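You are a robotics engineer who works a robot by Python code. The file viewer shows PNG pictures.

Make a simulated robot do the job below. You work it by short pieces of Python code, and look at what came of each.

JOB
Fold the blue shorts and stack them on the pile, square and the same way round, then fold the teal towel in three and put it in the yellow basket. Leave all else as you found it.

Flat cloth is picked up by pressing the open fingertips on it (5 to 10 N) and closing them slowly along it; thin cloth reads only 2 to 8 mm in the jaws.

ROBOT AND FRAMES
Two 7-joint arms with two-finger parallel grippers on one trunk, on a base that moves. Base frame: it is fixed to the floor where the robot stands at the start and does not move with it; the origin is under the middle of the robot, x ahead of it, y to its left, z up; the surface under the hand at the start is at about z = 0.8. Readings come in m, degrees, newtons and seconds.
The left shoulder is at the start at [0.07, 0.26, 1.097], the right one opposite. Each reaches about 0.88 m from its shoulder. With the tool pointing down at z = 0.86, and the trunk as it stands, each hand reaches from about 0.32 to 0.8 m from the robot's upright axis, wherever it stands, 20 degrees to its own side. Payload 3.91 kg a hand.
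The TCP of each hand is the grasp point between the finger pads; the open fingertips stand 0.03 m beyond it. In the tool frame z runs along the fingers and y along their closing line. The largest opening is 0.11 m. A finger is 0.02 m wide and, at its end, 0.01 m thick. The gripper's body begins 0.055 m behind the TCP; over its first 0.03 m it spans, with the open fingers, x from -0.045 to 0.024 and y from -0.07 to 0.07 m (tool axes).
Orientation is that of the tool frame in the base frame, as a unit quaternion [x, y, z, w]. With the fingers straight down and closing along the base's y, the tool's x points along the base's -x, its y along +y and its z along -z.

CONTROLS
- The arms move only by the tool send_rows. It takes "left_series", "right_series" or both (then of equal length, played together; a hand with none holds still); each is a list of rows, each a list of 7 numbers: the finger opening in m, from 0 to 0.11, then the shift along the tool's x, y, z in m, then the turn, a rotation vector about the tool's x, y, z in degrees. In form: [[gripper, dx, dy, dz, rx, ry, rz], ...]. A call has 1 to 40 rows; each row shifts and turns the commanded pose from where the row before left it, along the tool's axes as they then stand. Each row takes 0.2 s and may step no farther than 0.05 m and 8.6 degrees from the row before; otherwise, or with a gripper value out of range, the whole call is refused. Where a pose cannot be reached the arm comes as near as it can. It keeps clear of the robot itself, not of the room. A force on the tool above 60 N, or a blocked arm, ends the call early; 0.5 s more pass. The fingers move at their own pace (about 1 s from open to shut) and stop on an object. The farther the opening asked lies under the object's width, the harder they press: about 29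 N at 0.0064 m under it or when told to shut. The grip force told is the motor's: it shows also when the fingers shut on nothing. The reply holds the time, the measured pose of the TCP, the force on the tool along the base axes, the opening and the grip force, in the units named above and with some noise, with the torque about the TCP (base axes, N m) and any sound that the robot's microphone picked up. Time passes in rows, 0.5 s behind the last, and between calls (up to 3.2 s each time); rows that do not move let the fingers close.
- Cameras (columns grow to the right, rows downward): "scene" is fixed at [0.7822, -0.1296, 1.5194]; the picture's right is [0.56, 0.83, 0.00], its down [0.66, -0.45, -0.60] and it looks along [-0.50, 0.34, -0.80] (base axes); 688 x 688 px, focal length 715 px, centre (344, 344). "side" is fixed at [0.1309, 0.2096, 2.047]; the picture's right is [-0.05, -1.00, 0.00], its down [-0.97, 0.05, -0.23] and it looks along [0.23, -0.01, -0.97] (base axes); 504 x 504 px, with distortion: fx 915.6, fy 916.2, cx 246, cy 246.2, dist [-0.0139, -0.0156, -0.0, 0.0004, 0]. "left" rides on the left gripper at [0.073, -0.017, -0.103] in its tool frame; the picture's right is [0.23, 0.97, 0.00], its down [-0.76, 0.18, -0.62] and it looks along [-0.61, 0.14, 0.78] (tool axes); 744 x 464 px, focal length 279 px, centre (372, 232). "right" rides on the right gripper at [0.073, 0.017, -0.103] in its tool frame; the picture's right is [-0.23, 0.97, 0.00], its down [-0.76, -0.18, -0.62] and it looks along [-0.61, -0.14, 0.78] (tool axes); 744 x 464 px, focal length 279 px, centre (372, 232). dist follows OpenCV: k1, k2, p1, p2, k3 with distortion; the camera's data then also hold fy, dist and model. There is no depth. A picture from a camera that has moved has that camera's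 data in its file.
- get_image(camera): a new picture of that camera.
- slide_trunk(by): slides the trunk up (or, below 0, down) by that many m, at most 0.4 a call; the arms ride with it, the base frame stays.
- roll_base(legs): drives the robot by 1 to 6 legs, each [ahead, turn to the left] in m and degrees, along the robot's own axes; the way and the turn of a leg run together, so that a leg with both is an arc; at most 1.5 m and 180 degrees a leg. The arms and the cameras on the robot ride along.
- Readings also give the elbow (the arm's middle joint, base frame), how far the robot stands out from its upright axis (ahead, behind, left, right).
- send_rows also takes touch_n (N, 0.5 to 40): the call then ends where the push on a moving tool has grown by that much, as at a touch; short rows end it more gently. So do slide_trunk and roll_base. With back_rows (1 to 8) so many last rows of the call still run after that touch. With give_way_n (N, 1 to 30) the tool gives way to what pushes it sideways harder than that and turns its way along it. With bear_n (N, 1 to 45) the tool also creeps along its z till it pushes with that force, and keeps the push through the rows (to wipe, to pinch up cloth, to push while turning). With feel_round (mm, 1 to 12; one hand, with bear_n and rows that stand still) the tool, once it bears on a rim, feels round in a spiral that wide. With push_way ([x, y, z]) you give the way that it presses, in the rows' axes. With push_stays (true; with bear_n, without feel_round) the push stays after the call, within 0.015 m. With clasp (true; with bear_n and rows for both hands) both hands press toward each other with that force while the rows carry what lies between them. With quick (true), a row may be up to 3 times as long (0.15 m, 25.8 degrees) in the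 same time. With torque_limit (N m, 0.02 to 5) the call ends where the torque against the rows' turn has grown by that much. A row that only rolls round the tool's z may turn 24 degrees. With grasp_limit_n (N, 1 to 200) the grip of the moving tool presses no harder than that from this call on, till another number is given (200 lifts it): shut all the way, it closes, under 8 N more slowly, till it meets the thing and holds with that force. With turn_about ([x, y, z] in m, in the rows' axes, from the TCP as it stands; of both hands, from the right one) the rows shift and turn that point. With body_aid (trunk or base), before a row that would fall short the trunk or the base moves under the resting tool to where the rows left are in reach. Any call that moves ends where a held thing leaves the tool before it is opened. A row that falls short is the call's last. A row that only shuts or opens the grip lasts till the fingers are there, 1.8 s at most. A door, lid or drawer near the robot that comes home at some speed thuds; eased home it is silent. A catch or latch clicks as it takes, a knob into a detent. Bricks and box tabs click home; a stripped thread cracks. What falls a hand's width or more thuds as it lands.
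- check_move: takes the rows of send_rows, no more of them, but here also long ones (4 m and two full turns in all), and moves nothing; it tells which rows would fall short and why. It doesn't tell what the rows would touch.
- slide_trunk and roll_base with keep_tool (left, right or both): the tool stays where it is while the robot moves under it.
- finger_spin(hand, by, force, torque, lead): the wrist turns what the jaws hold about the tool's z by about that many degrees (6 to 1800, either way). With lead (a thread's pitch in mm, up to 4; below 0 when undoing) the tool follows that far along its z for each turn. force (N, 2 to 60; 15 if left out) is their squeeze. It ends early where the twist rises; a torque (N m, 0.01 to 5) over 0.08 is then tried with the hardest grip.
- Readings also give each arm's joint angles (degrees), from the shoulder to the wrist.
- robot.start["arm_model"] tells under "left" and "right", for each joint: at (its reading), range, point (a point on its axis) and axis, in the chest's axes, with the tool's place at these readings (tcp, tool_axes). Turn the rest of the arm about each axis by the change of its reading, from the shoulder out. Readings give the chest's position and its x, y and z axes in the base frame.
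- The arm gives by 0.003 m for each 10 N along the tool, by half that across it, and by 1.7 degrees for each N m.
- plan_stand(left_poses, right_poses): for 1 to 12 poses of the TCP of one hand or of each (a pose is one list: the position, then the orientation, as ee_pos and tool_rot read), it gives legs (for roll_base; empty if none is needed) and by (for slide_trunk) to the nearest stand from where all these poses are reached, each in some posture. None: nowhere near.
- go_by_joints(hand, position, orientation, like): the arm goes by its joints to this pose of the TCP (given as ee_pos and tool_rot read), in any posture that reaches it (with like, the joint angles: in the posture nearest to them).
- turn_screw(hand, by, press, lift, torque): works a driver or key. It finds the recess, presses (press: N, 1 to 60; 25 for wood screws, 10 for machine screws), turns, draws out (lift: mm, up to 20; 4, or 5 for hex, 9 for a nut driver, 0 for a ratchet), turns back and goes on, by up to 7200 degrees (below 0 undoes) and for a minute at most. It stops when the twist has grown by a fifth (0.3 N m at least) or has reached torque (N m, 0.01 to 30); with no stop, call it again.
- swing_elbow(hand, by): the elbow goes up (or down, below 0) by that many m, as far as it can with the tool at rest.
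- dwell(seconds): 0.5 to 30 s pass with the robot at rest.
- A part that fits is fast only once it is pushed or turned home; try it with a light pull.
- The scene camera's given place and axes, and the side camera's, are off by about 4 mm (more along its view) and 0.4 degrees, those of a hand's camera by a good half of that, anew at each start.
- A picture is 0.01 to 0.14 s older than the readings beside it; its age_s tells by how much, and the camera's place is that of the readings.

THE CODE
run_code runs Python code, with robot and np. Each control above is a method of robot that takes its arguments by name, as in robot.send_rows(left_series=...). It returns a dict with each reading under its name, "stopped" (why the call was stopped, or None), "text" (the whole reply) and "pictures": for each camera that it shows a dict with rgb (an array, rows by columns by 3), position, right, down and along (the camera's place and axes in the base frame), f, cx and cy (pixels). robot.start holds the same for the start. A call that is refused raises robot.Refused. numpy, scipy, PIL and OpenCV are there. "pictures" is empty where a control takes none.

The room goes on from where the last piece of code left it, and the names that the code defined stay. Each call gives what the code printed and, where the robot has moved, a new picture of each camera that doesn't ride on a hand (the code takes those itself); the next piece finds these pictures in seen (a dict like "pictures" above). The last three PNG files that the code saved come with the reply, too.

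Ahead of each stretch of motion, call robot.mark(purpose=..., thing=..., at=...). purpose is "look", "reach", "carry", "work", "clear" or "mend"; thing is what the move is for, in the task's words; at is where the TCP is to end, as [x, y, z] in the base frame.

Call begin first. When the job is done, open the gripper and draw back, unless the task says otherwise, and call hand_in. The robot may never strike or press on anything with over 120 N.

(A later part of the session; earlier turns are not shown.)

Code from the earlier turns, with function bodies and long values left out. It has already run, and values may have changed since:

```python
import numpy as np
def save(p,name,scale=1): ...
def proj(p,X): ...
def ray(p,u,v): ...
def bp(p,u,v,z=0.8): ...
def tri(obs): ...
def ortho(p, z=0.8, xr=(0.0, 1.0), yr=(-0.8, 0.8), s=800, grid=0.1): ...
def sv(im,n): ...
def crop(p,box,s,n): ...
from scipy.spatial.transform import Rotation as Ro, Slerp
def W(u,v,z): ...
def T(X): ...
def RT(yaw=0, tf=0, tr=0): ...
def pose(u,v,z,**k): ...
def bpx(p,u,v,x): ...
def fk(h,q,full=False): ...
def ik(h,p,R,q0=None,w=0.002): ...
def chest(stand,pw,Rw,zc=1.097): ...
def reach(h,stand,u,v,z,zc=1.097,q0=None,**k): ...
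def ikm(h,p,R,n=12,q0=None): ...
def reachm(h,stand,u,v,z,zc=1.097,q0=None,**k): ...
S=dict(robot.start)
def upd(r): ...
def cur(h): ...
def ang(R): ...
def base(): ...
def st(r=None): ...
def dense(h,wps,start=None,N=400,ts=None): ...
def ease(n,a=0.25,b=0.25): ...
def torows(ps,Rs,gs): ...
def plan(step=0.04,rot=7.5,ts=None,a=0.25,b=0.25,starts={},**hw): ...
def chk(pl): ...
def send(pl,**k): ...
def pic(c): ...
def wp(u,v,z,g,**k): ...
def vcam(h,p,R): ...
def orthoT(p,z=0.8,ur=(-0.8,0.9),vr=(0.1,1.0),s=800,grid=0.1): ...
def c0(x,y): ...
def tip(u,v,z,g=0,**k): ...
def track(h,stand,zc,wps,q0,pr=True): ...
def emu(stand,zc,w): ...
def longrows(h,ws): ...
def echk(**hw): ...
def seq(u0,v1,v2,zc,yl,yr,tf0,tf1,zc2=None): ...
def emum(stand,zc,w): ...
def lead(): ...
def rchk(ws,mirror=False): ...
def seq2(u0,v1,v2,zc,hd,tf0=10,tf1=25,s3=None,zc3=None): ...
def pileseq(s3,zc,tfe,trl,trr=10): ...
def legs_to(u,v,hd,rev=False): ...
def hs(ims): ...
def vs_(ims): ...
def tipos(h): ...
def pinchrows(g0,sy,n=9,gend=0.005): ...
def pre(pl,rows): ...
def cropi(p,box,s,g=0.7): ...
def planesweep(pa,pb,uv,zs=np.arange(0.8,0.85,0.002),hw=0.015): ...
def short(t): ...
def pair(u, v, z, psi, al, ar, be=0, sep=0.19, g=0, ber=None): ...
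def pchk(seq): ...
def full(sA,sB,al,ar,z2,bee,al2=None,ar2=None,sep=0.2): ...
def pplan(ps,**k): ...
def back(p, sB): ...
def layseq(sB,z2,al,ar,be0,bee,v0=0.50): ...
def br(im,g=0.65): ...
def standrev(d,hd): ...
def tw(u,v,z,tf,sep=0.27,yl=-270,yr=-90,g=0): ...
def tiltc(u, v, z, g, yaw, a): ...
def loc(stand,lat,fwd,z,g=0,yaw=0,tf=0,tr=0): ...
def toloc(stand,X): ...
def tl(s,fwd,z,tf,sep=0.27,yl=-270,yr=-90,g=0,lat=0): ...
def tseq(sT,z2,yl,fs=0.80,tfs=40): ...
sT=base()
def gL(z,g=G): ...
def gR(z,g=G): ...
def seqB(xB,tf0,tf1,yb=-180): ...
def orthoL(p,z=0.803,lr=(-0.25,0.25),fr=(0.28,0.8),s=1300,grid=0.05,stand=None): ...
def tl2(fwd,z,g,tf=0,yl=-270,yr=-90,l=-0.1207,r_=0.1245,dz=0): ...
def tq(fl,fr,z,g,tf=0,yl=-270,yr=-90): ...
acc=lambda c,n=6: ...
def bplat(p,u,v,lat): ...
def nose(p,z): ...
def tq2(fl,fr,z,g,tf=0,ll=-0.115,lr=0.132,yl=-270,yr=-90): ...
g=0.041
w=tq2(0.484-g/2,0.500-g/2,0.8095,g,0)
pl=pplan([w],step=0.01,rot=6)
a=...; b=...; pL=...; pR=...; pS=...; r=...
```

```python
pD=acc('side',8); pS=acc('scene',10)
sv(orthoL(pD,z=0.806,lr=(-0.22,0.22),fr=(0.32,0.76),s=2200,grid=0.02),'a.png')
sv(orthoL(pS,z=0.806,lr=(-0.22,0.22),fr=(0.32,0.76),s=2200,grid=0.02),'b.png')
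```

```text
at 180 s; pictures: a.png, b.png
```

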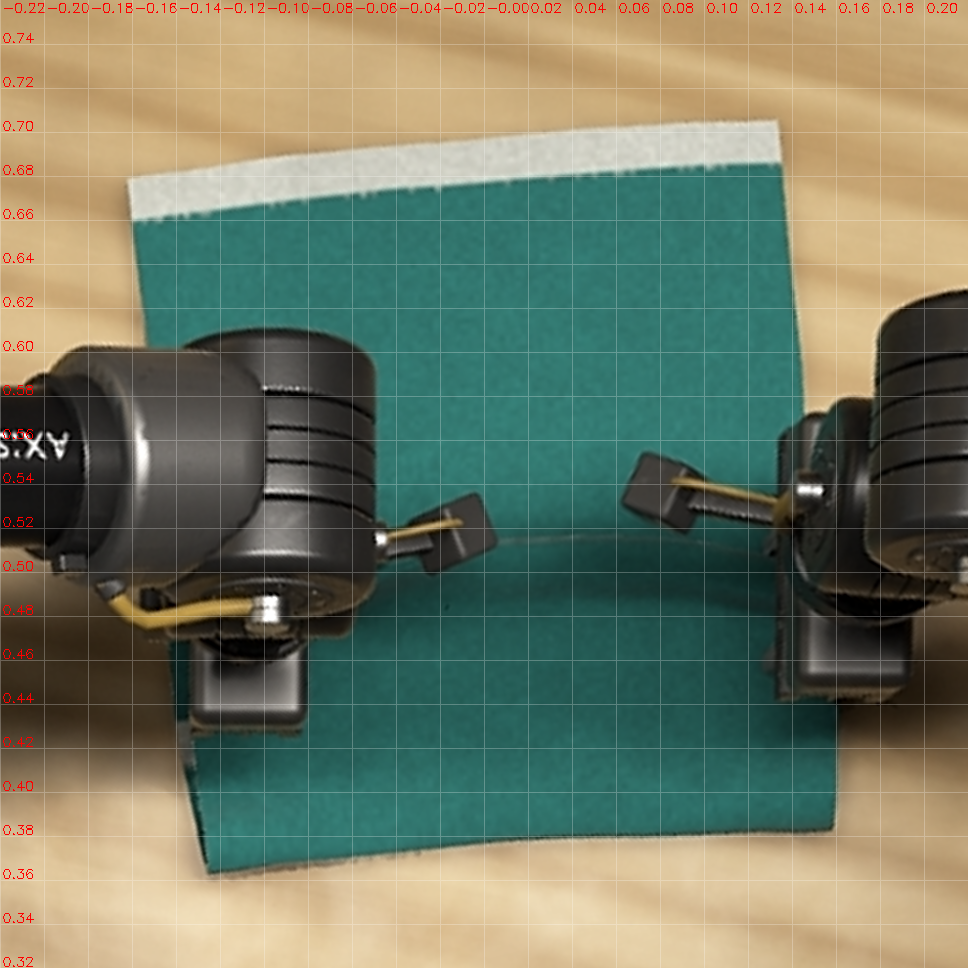

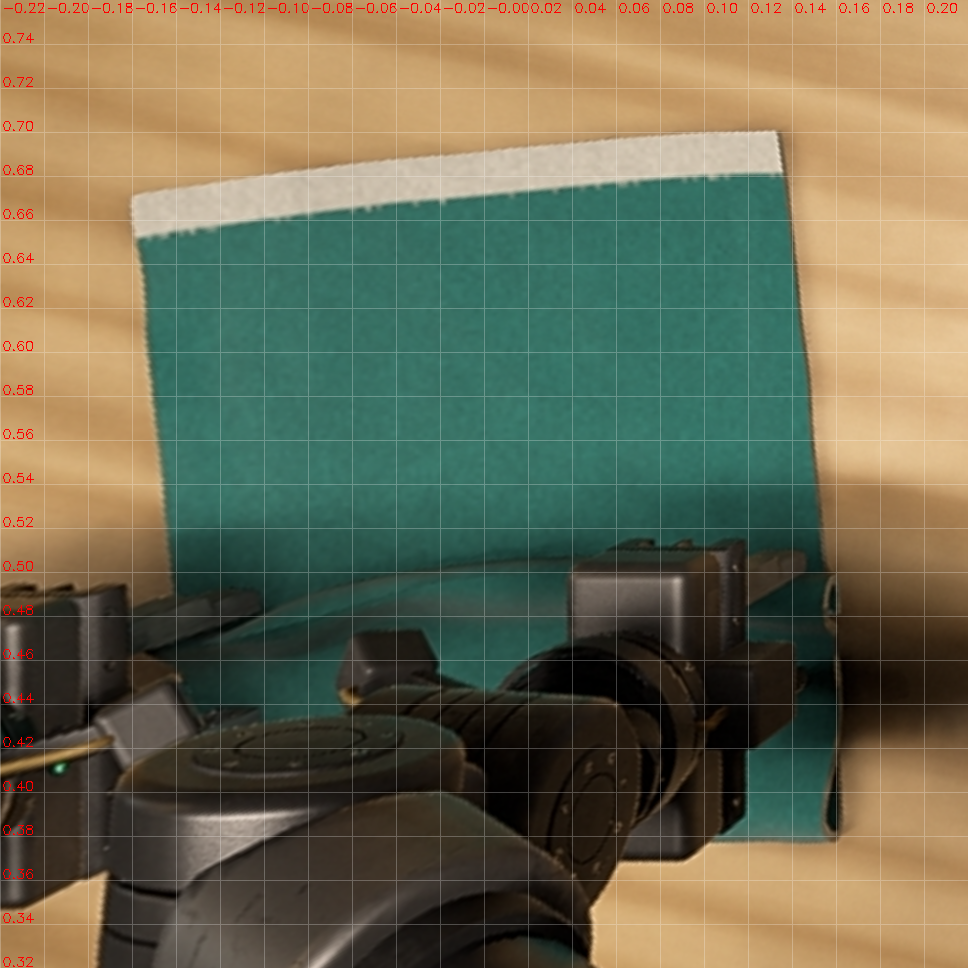

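```python
def vstand(s,lat,fwd,dpsi):
    t=T(W(s[0],s[1],0)+Ro.from_rotvec([0,0,np.radians(s[2])]).apply(W(lat,fwd,0)))
    return (t[0],t[1],s[2]+dpsi)
sW=vstand(sT,0.0545,0.0034,5.7); print(sW)
sv(orthoL(pD,z=0.804,lr=(-0.2,0.2),fr=(0.34,0.74),s=2400,grid=0.02,stand=sW),'a.png')
def tw(f,z,g,tf=0,sep=0.22,df=0,lat=0,yl=-270,yr=-90): return (loc(sW,lat-sep/2,f-df,z,g,yl,tf),loc(sW,lat+sep/2,f+df,z,g,yr,tf))
am=robot.start['arm_model']
print([j['range'] for j in am['left']['joints']] if 'joints' in am['left'] else am['left'].keys())
for tf in [25,32,40,48]:
    seq=[tw(0.665,0.83,0.04),tw(0.665,0.803,0.04),tw(0.55,0.93,0,tf/2),tw(0.42,0.825,0,tf)]
    print(tf,pchk([(base(),S['chest position'][2],p) for p in seq]))
```

```text
(np.float64(0.08890214449121203), np.float64(-0.015043111007937178), np.float64(17.7))
dict_keys(['at', 'range', 'point', 'axis', 'slides', 'tcp', 'tool_axes'])
25 every row is in reach
32 every row is in reach
40 left hand would fall short: row 4 (row 4: joint 2, 5 at its end ; short by 0.012 m and 2.0 degrees
48 left hand would fall short: row 4 (row 4: joint 2, 5 at its end ; short by 0.045 m and 6.0 degrees || right hand would fall short: row 4 (row 4: joint 3, 5 at its end ; short by 0.035 m and 5.0 degrees
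at 180 s; pictures: scene, side, a.png
```

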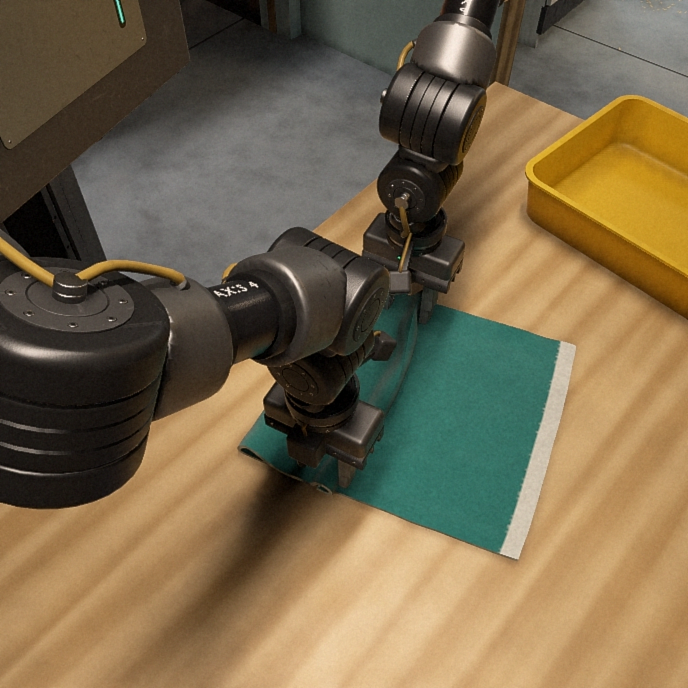

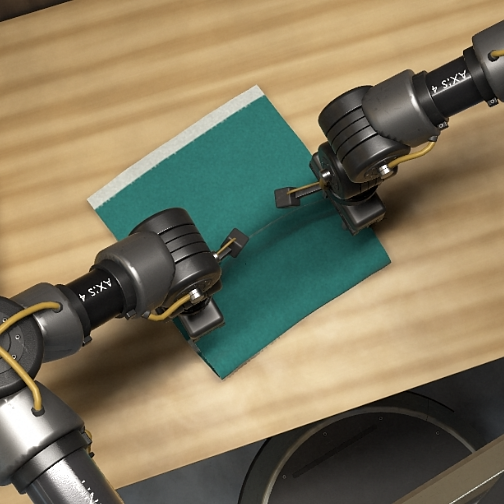

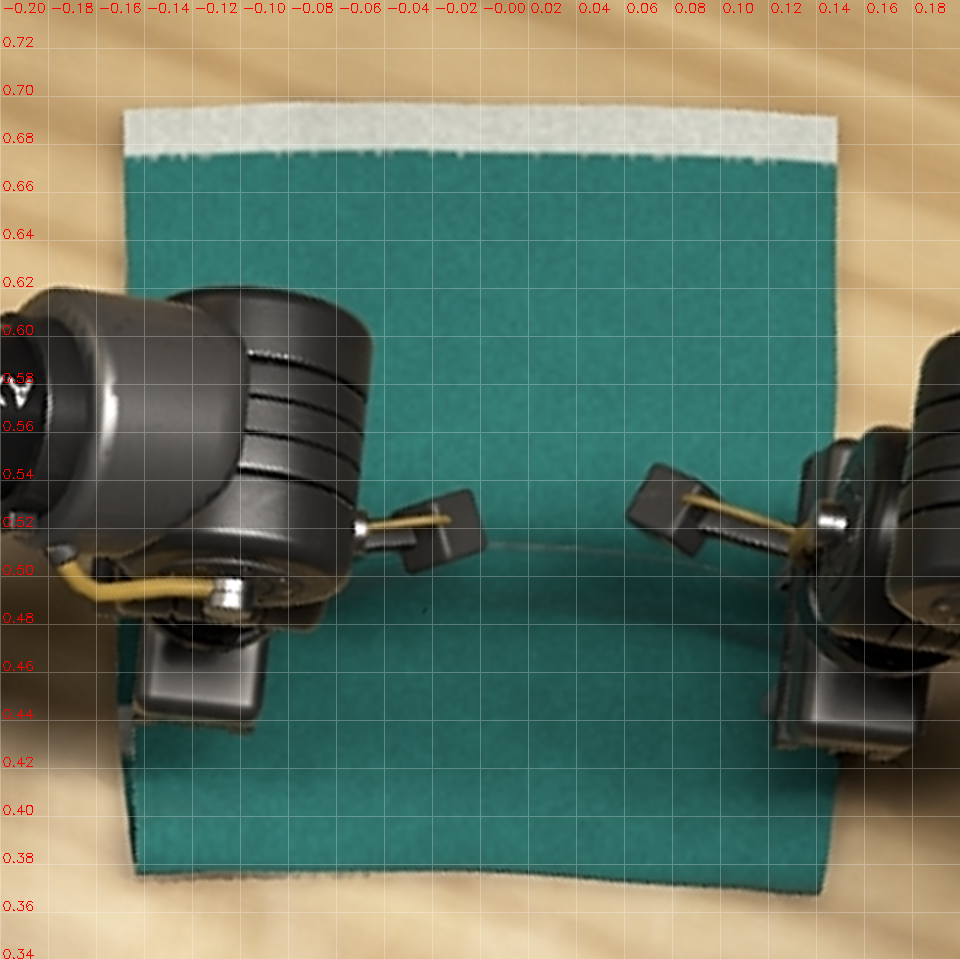

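```python
def mix(a,b): return (a[0],b[1])
w1=(tq2(0.490,0,0.8115,0.041)[0],tq2(0,0.503,0.8125,0.041)[1])
w2=(tq2(0.525,0,0.8165,0.041)[0],tq2(0,0.535,0.819,0.041)[1])
w3=tw(0.60,0.838,0.04,sep=0.23)
w4=tw(0.668,0.822,0.04)
pl=pplan([w1,w2,w3,w4],ts=[0,0.25,0.45,0.72,1],step=0.03,rot=6,a=0.1)
r=chk(pl)
def tips(s=None):
    for h in ['left','right']:
        p,R=cur(h); print(h,np.round(toloc(s or sW,p+0.03*R.as_matrix()[:,2]),4),'w',S[h+'_width'],'F',S[h+'_ft_force'])
if 'every row' in r['text']:
    robot.mark(purpose='reach',thing='teal towel',at=list(w4[0][0]))
    r=send(pl); print(r['stopped']); tips()
    pL=acc('left',4); pR=acc('right',4); pS=acc('scene',8); pD=acc('side',6)
    a=orthoL(pL,z=0.803,lr=(-0.17,0.03),fr=(0.60,0.73),s=4500,grid=0.02,stand=sW); b=orthoL(pR,z=0.803,lr=(-0.03,0.17),fr=(0.60,0.73),s=4500,grid=0.02,stand=sW)
    sv(np.vstack([a[:,:899],b[:,:899]]),'a.png')
    sv(orthoL(pD,z=0.806,lr=(-0.2,0.2),fr=(0.34,0.74),s=2400,grid=0.02,stand=sW),'b.png')
    sv(cropi(pS,(220,250,620,600),2.5,g=0.7),'c.png')
```

```text
14 rows: every row is in reach
None
left [-0.1097  0.6677  0.8215] w 0.042 F [-0.3, 0.0, 0.2]
right [0.1099 0.6679 0.822 ] w 0.0408 F [-0.2, 0.4, -0.1]
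at 184 s; pictures: scene, side, a.png, b.png, c.png
```

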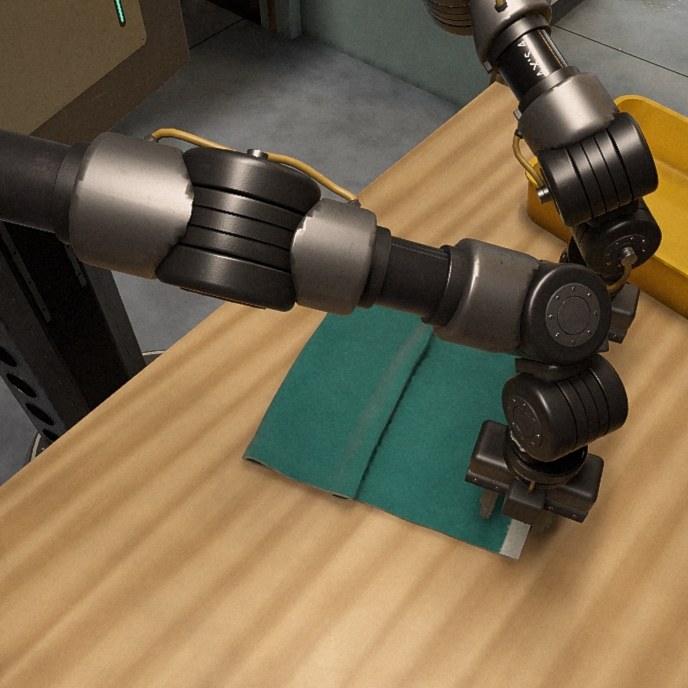

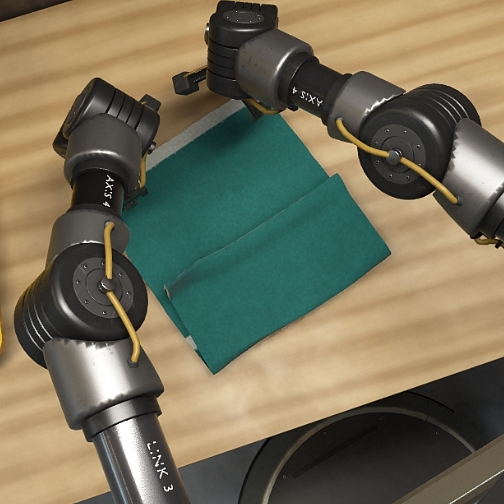

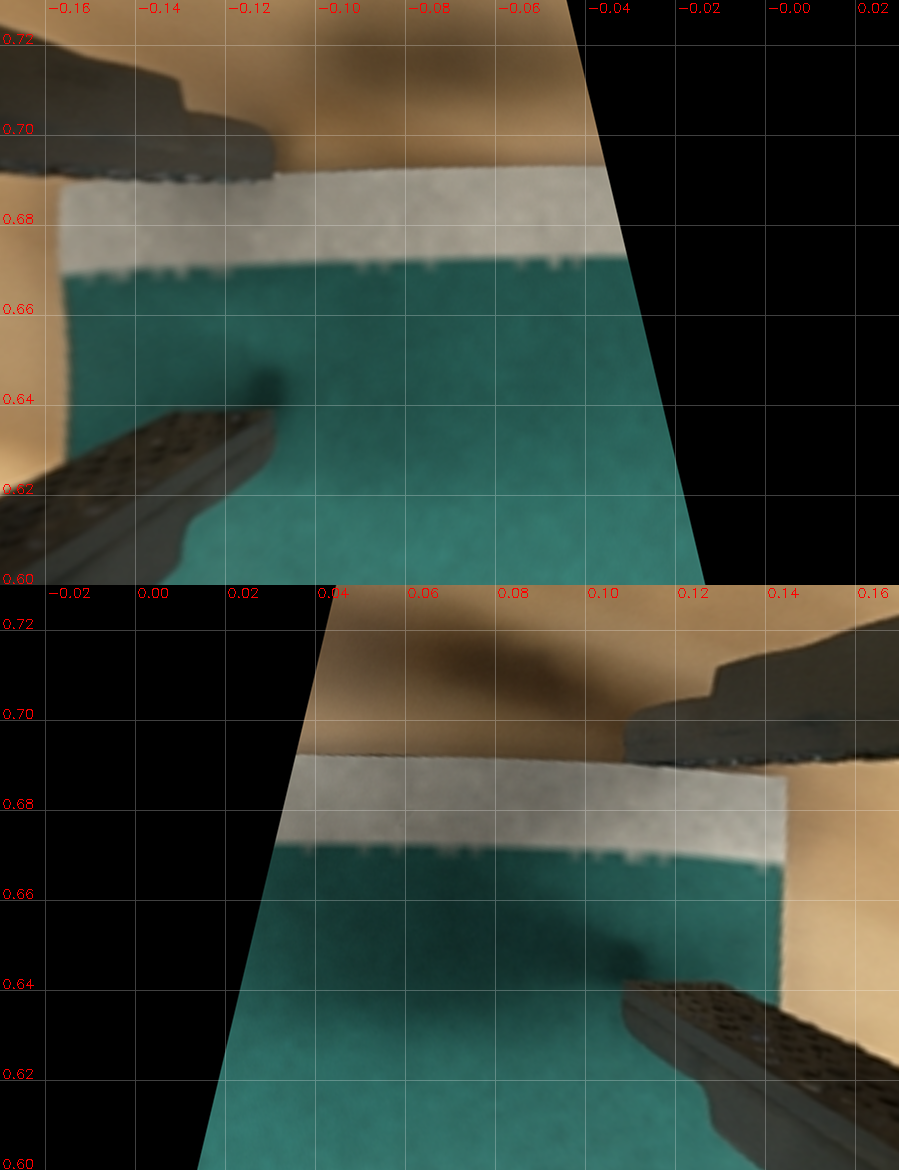

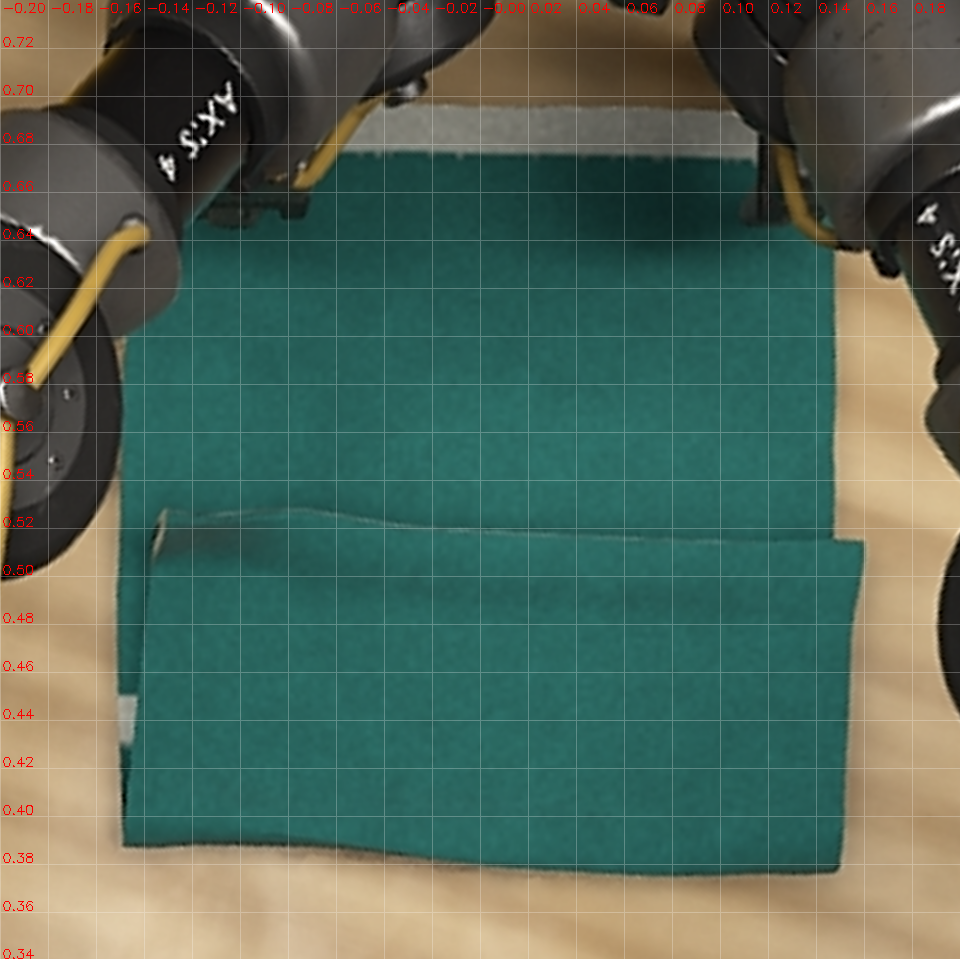

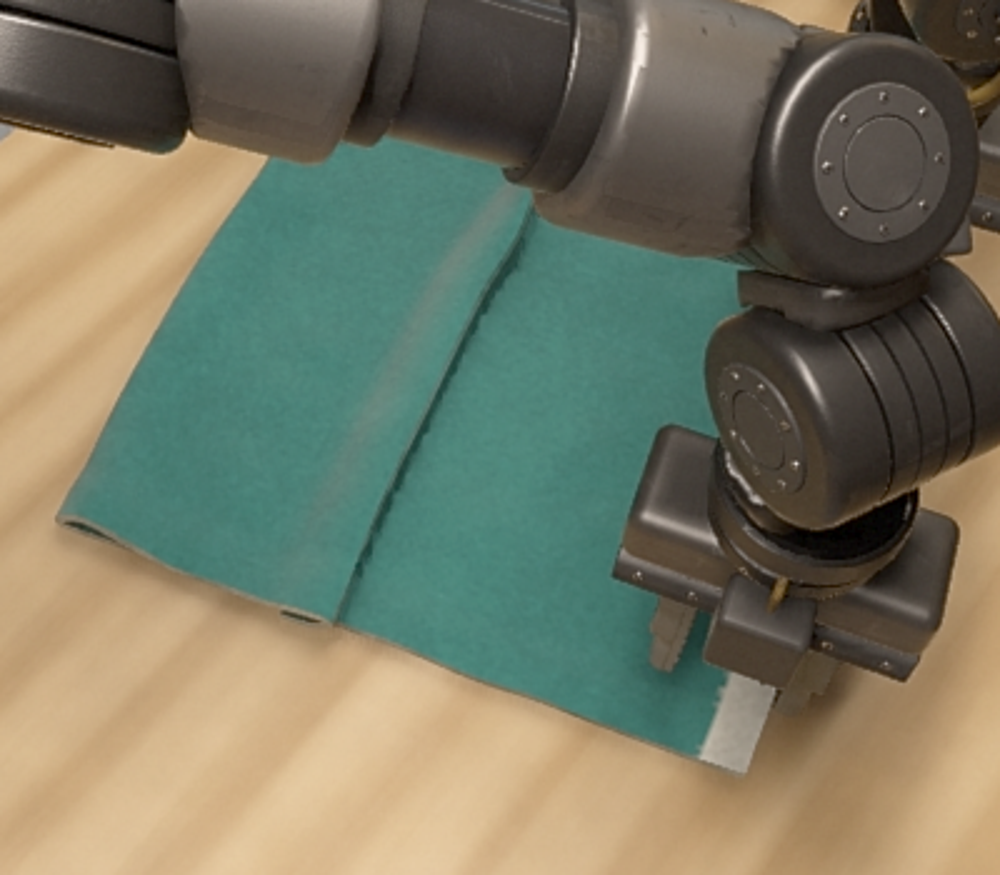

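```python
w=tw(0.662,0.802,0.041,lat=-0.004,df=-0.0005)
pl=pplan([w],step=0.008)
robot.mark(purpose='reach',thing='teal towel',at=list(w[0][0]))
r=send(pl); tips()
still=[[0.041,0,0,0,0,0,0]]*3
r=send({'left_series':still+pinchrows(0.041,0.017,7),'right_series':still+pinchrows(0.041,-0.017,7)},bear_n=7); print(r['stopped']); tips()
pL=acc('left',3); pR=acc('right',3); pS=acc('scene',6)
sv(np.vstack([cropi(pL,(150,0,600,300),2),cropi(pR,(150,0,600,300),2)]),'a.png')
sv(cropi(pS,(420,420,620,600),4.5,g=0.7),'c.png')
```

```text
left [-0.1142  0.6624  0.8033] w 0.041 F [0.0, -0.1, 2.6]
right [0.1066 0.6614 0.8039] w 0.0408 F [1.3, 0.4, 3.2]
None
left [-0.1138  0.6464  0.8024] w 0.0043 F [2.4, 0.8, 8.1]
right [0.1064 0.6453 0.8035] w 0.0043 F [0.2, 1.2, 7.4]
at 189 s; pictures: scene, side, a.png, c.png
```

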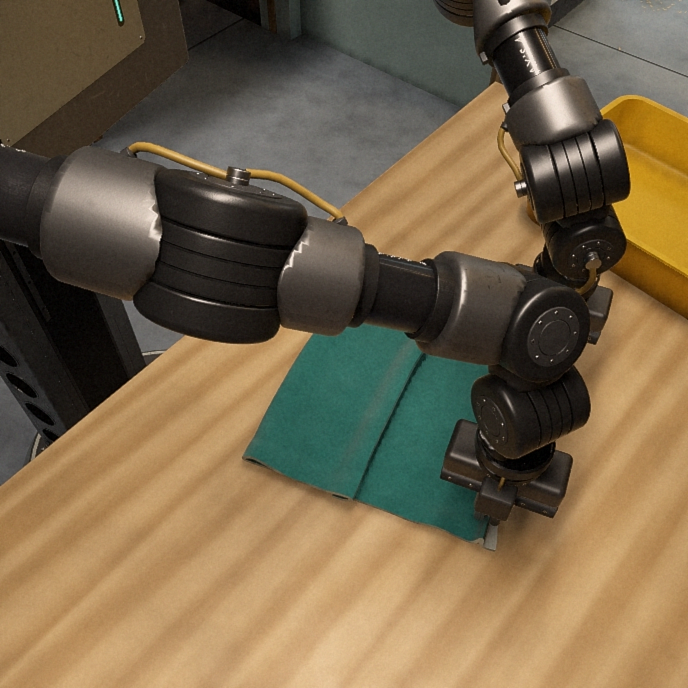

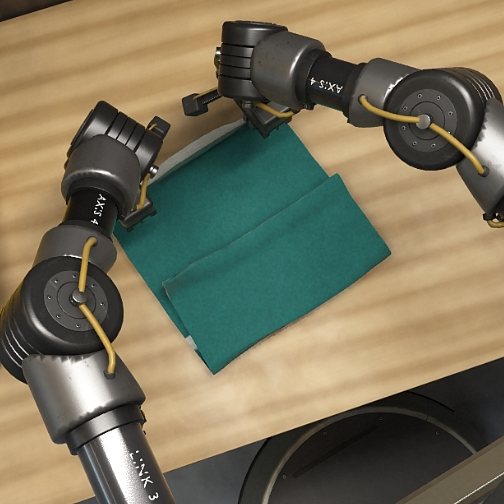

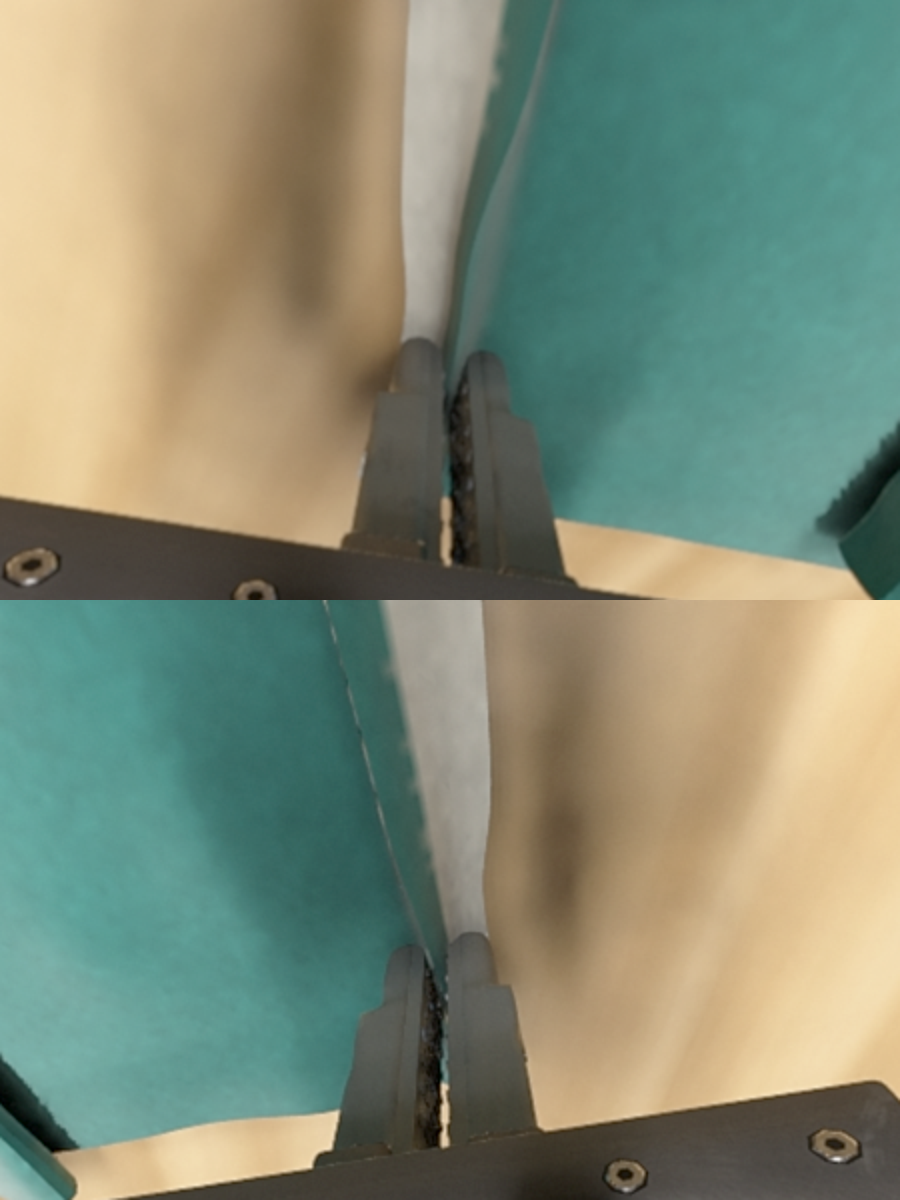

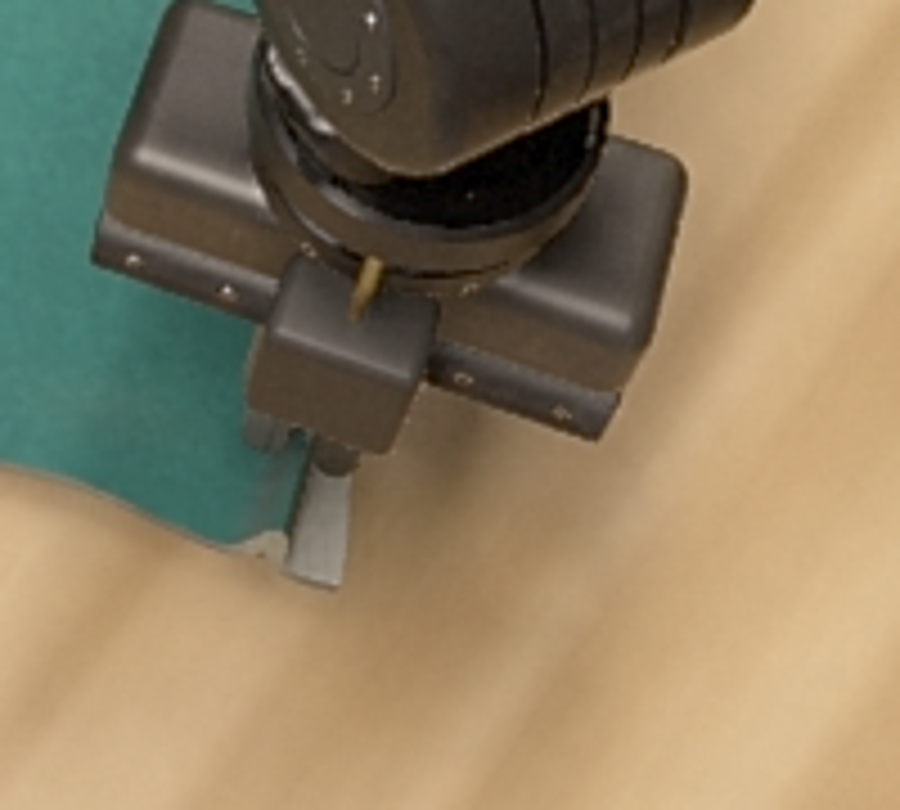

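```python
P=[(0.634,0.838,0,0),(0.592,0.889,3,-0.002),(0.525,0.913,12,-0.005),(0.463,0.885,24,-0.007),(0.435,0.846,31,-0.008),(0.428,0.824,33,-0.008)]
ps=[tw(f,z,0,tf,lat=-0.004,df=df) for f,z,tf,df in P]
pl=pplan(ps,step=0.025,rot=5)
r=chk(pl)
if 'every row' in r['text']:
    robot.mark(purpose='work',thing='teal towel',at=list(ps[-1][0][0]))
    r=send(pl); print(r['stopped']); tips()
    pL=acc('left',3); pR=acc('right',3); pS=acc('scene',8); pD=acc('side',6)
    sv(np.vstack([cropi(pL,(100,0,650,300),1.7),cropi(pR,(100,0,650,300),1.7)]),'a.png')
    sv(orthoL(pD,z=0.812,lr=(-0.2,0.2),fr=(0.32,0.62),s=2400,grid=0.02,stand=sW),'b.png')
    sv(cropi(pS,(210,250,470,530),3.7,g=0.7),'c.png')
```

```text
18 rows: every row is in reach
None
left [-0.114   0.4356  0.8212] w 0.0043 F [-0.1, -0.1, 0.5]
right [0.1068 0.4191 0.8223] w 0.0041 F [0.1, 0.2, 0.5]
at 193 s; pictures: scene, side, a.png, b.png, c.png
```

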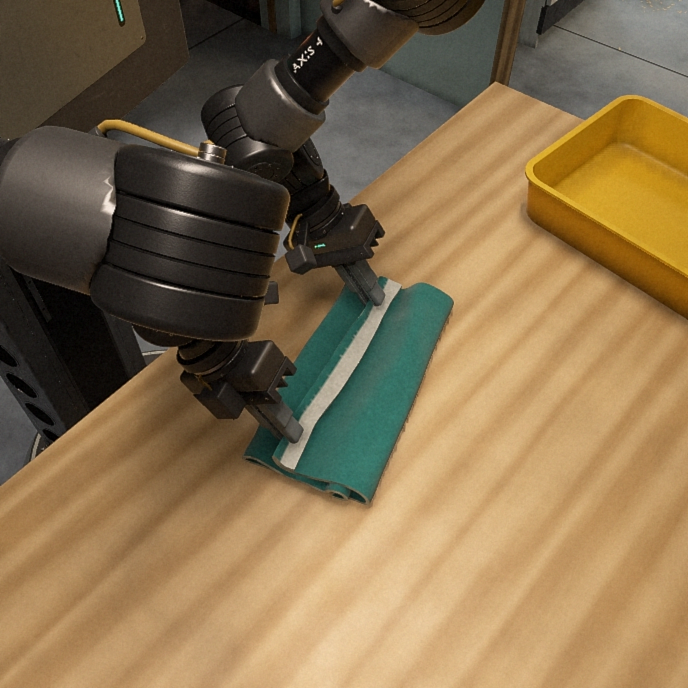

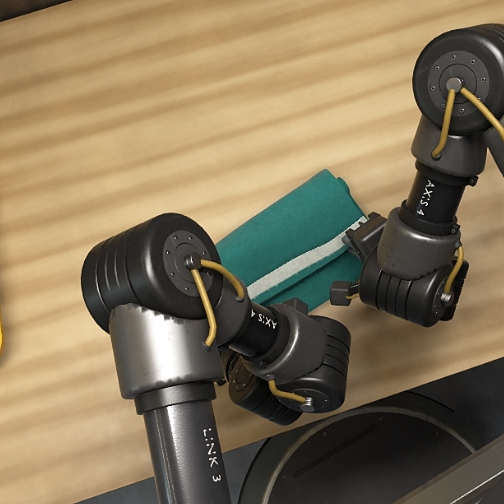

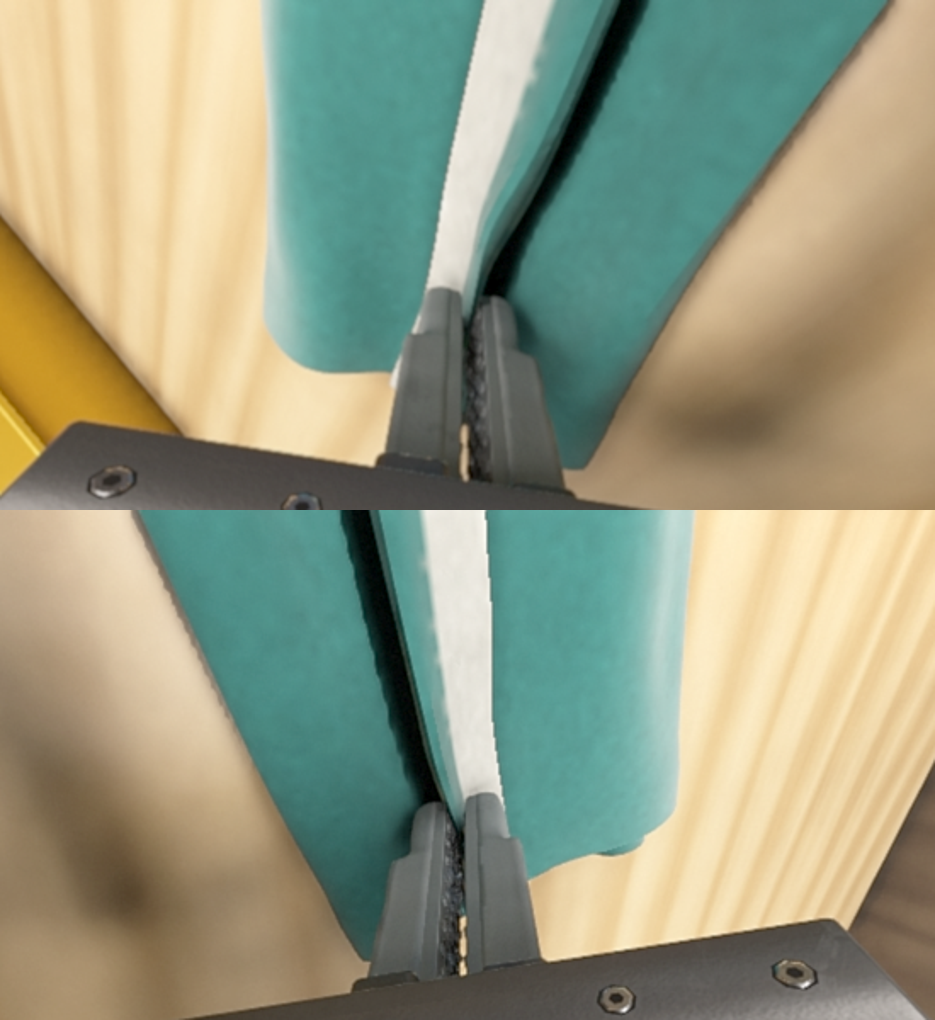

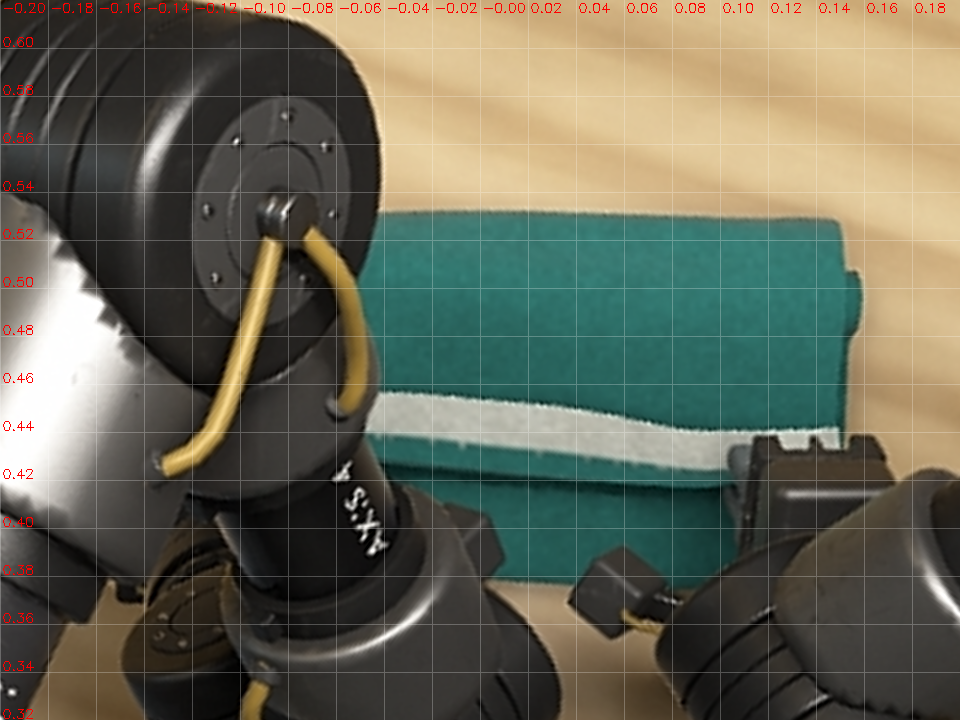

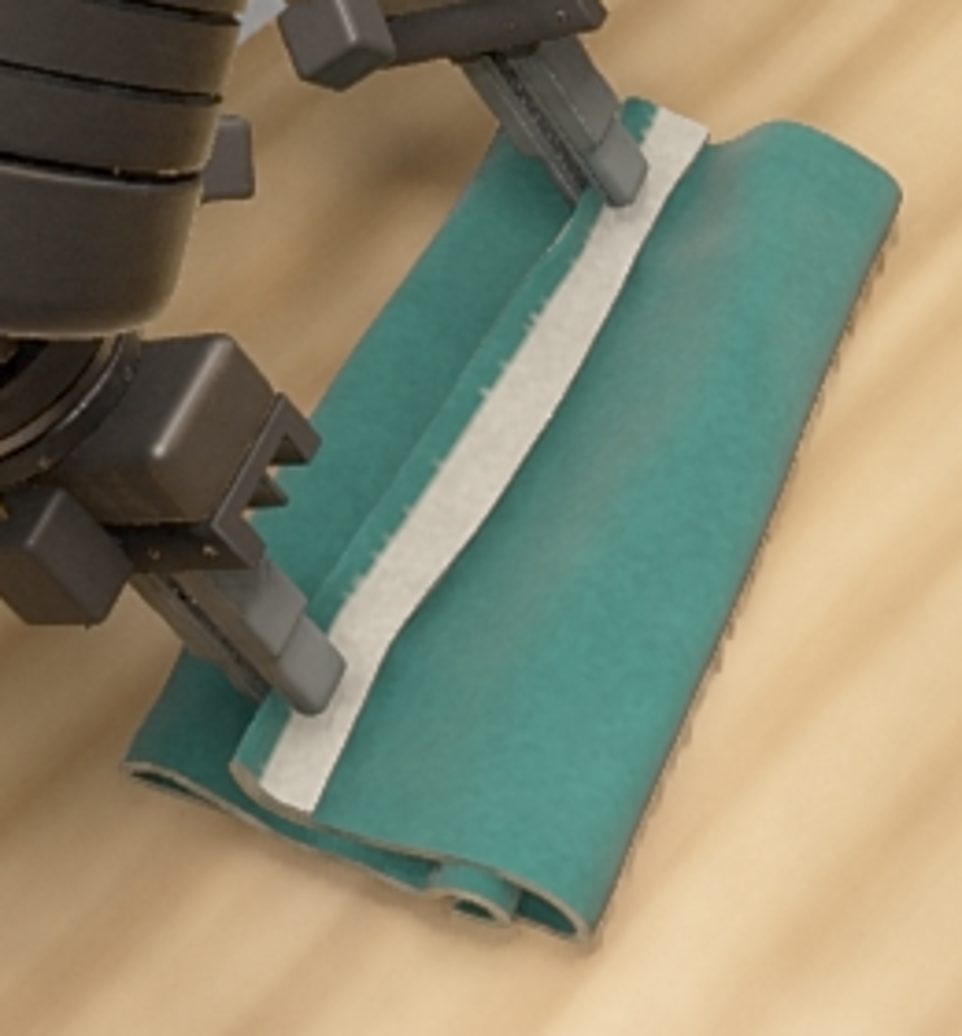

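```python
ps=[tw(0.432,0.831,0.028,22,lat=-0.004,df=-0.008),tw(0.441,0.834,0.055,6,lat=-0.004,df=-0.008)]
pl=pplan(ps,step=0.02,rot=6)
r=chk(pl)
if 'every row' in r['text']:
    robot.mark(purpose='work',thing='teal towel',at=list(ps[-1][0][0]))
    r=send(pl); print(r['stopped']); tips()
    pL=acc('left',3); pR=acc('right',3); pS=acc('scene',8); pD=acc('side',6)
    sv(np.vstack([cropi(pL,(100,0,650,300),1.7),cropi(pR,(100,0,650,300),1.7)]),'a.png')
    sv(orthoL(pD,z=0.812,lr=(-0.2,0.2),fr=(0.32,0.62),s=2400,grid=0.02,stand=sW),'b.png')
    sv(cropi(pS,(210,250,470,530),3.7,g=0.7),'c.png')
```

```text
6 rows: every row is in reach
None
left [-0.1136  0.4495  0.8339] w 0.055 F [-0.3, 0.1, 0.0]
right [0.1067 0.4328 0.8327] w 0.055 F [-0.1, 0.3, -0.2]
at 195 s; pictures: scene, side, a.png, b.png, c.png
```

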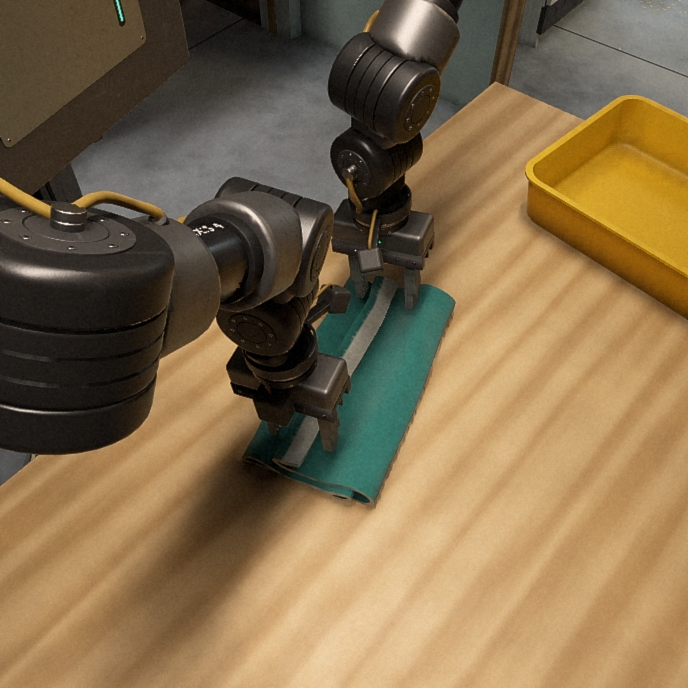

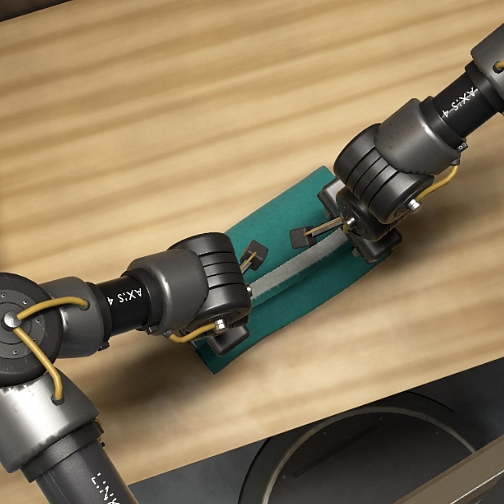

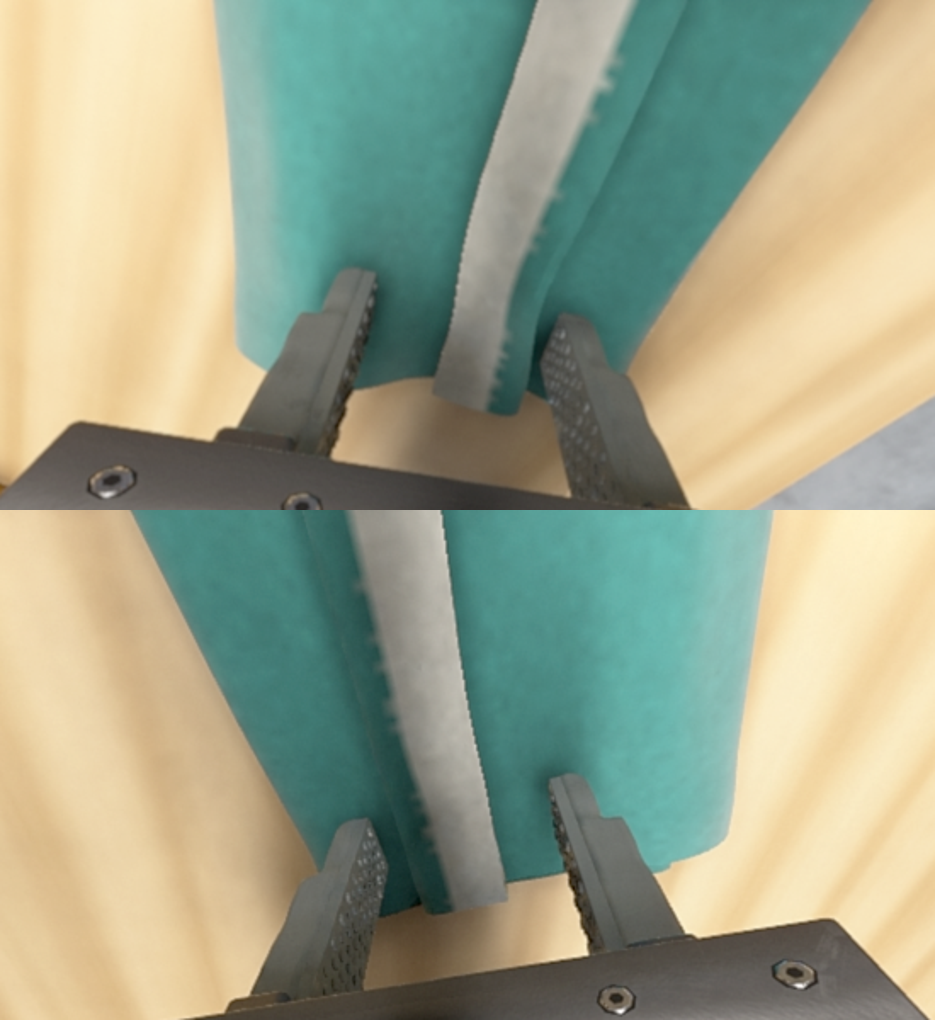

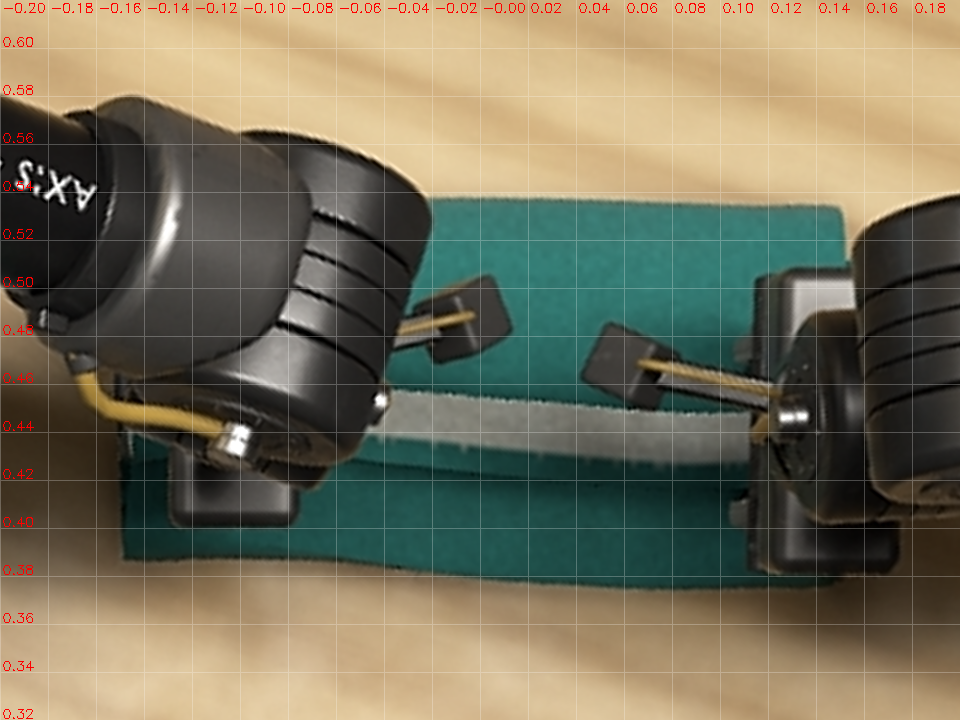

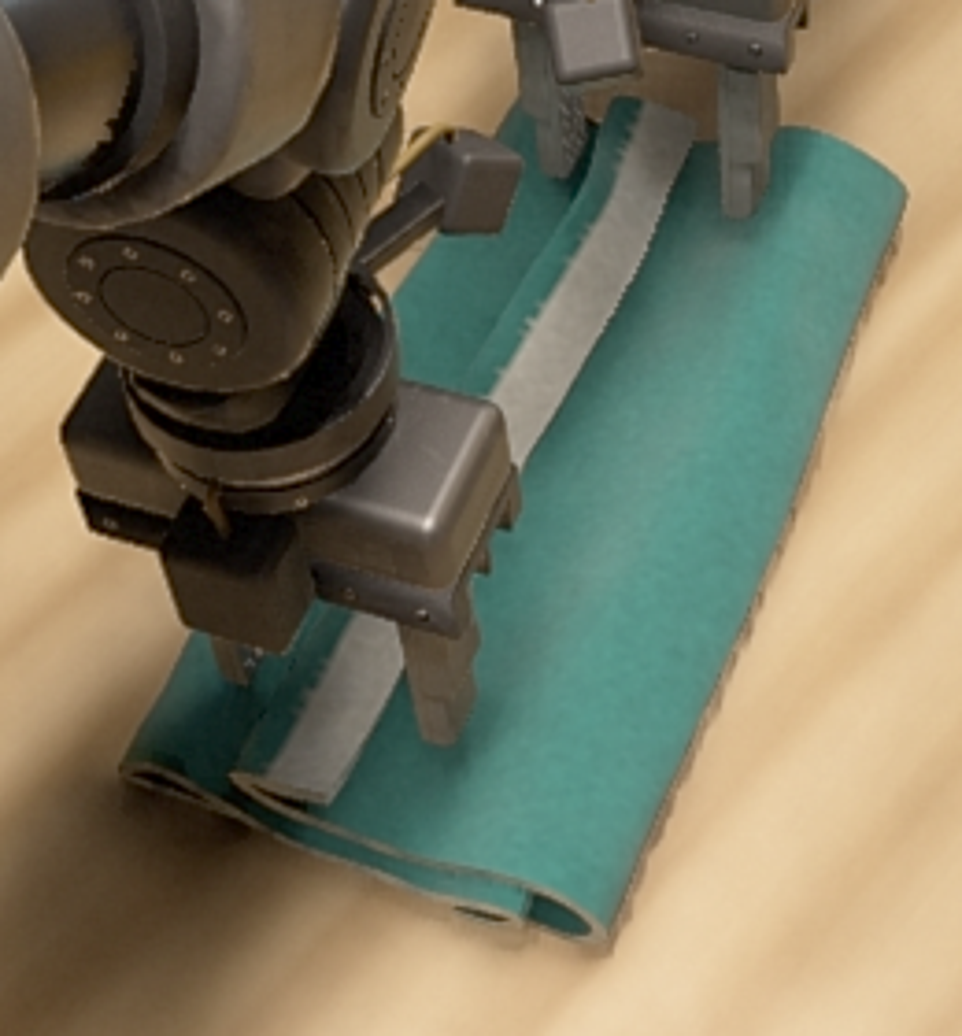

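```python
for nm,p,a,b in [('R corner',pR,(100+505/1.7,392/1.7),(210+333/3.7,250+800/3.7)),('L corner',pL,(100+434/1.7,393/1.7),(210+697/3.7,250+120/3.7)),('R crease',pR,(100+425/1.7,402/1.7),(210+232/3.7,250+773/3.7)),('L crease',pL,(100+517/1.7,412/1.7),(210+615/3.7,250+98/3.7))]:
    X,e=tri([(p,*a),(pS,*b)]); print(nm,np.round(toloc(sW,X),4),e)
a=orthoL(pL,z=0.824,lr=(-0.17,0.03),fr=(0.36,0.49),s=4500,grid=0.02,stand=sW); b=orthoL(pR,z=0.824,lr=(-0.03,0.17),fr=(0.36,0.49),s=4500,grid=0.02,stand=sW)
sv(np.vstack([a[:,:899],b[:,:899]]),'a.png')
pS=acc('scene',14); sv(cropi(pS,(235,430,390,520),6.5,g=0.6),'b.png')
```

```text
R corner [0.1454 0.4418 0.8257] [array([ 0.8, -0.5]), array([-0.6, -0.1])]
L corner [-0.1467  0.4513  0.8275] [array([ 2.4, -3.9]), array([ 1.3, -1.8])]
R crease [0.1458 0.4099 0.8195] [array([-0.4,  0.2]), array([0.2, 0.2])]
L crease [-0.1872  0.407   0.7765] [array([ 1.9, -0.6]), array([ 1.2, -0.2])]
at 195 s; pictures: a.png, b.png
```

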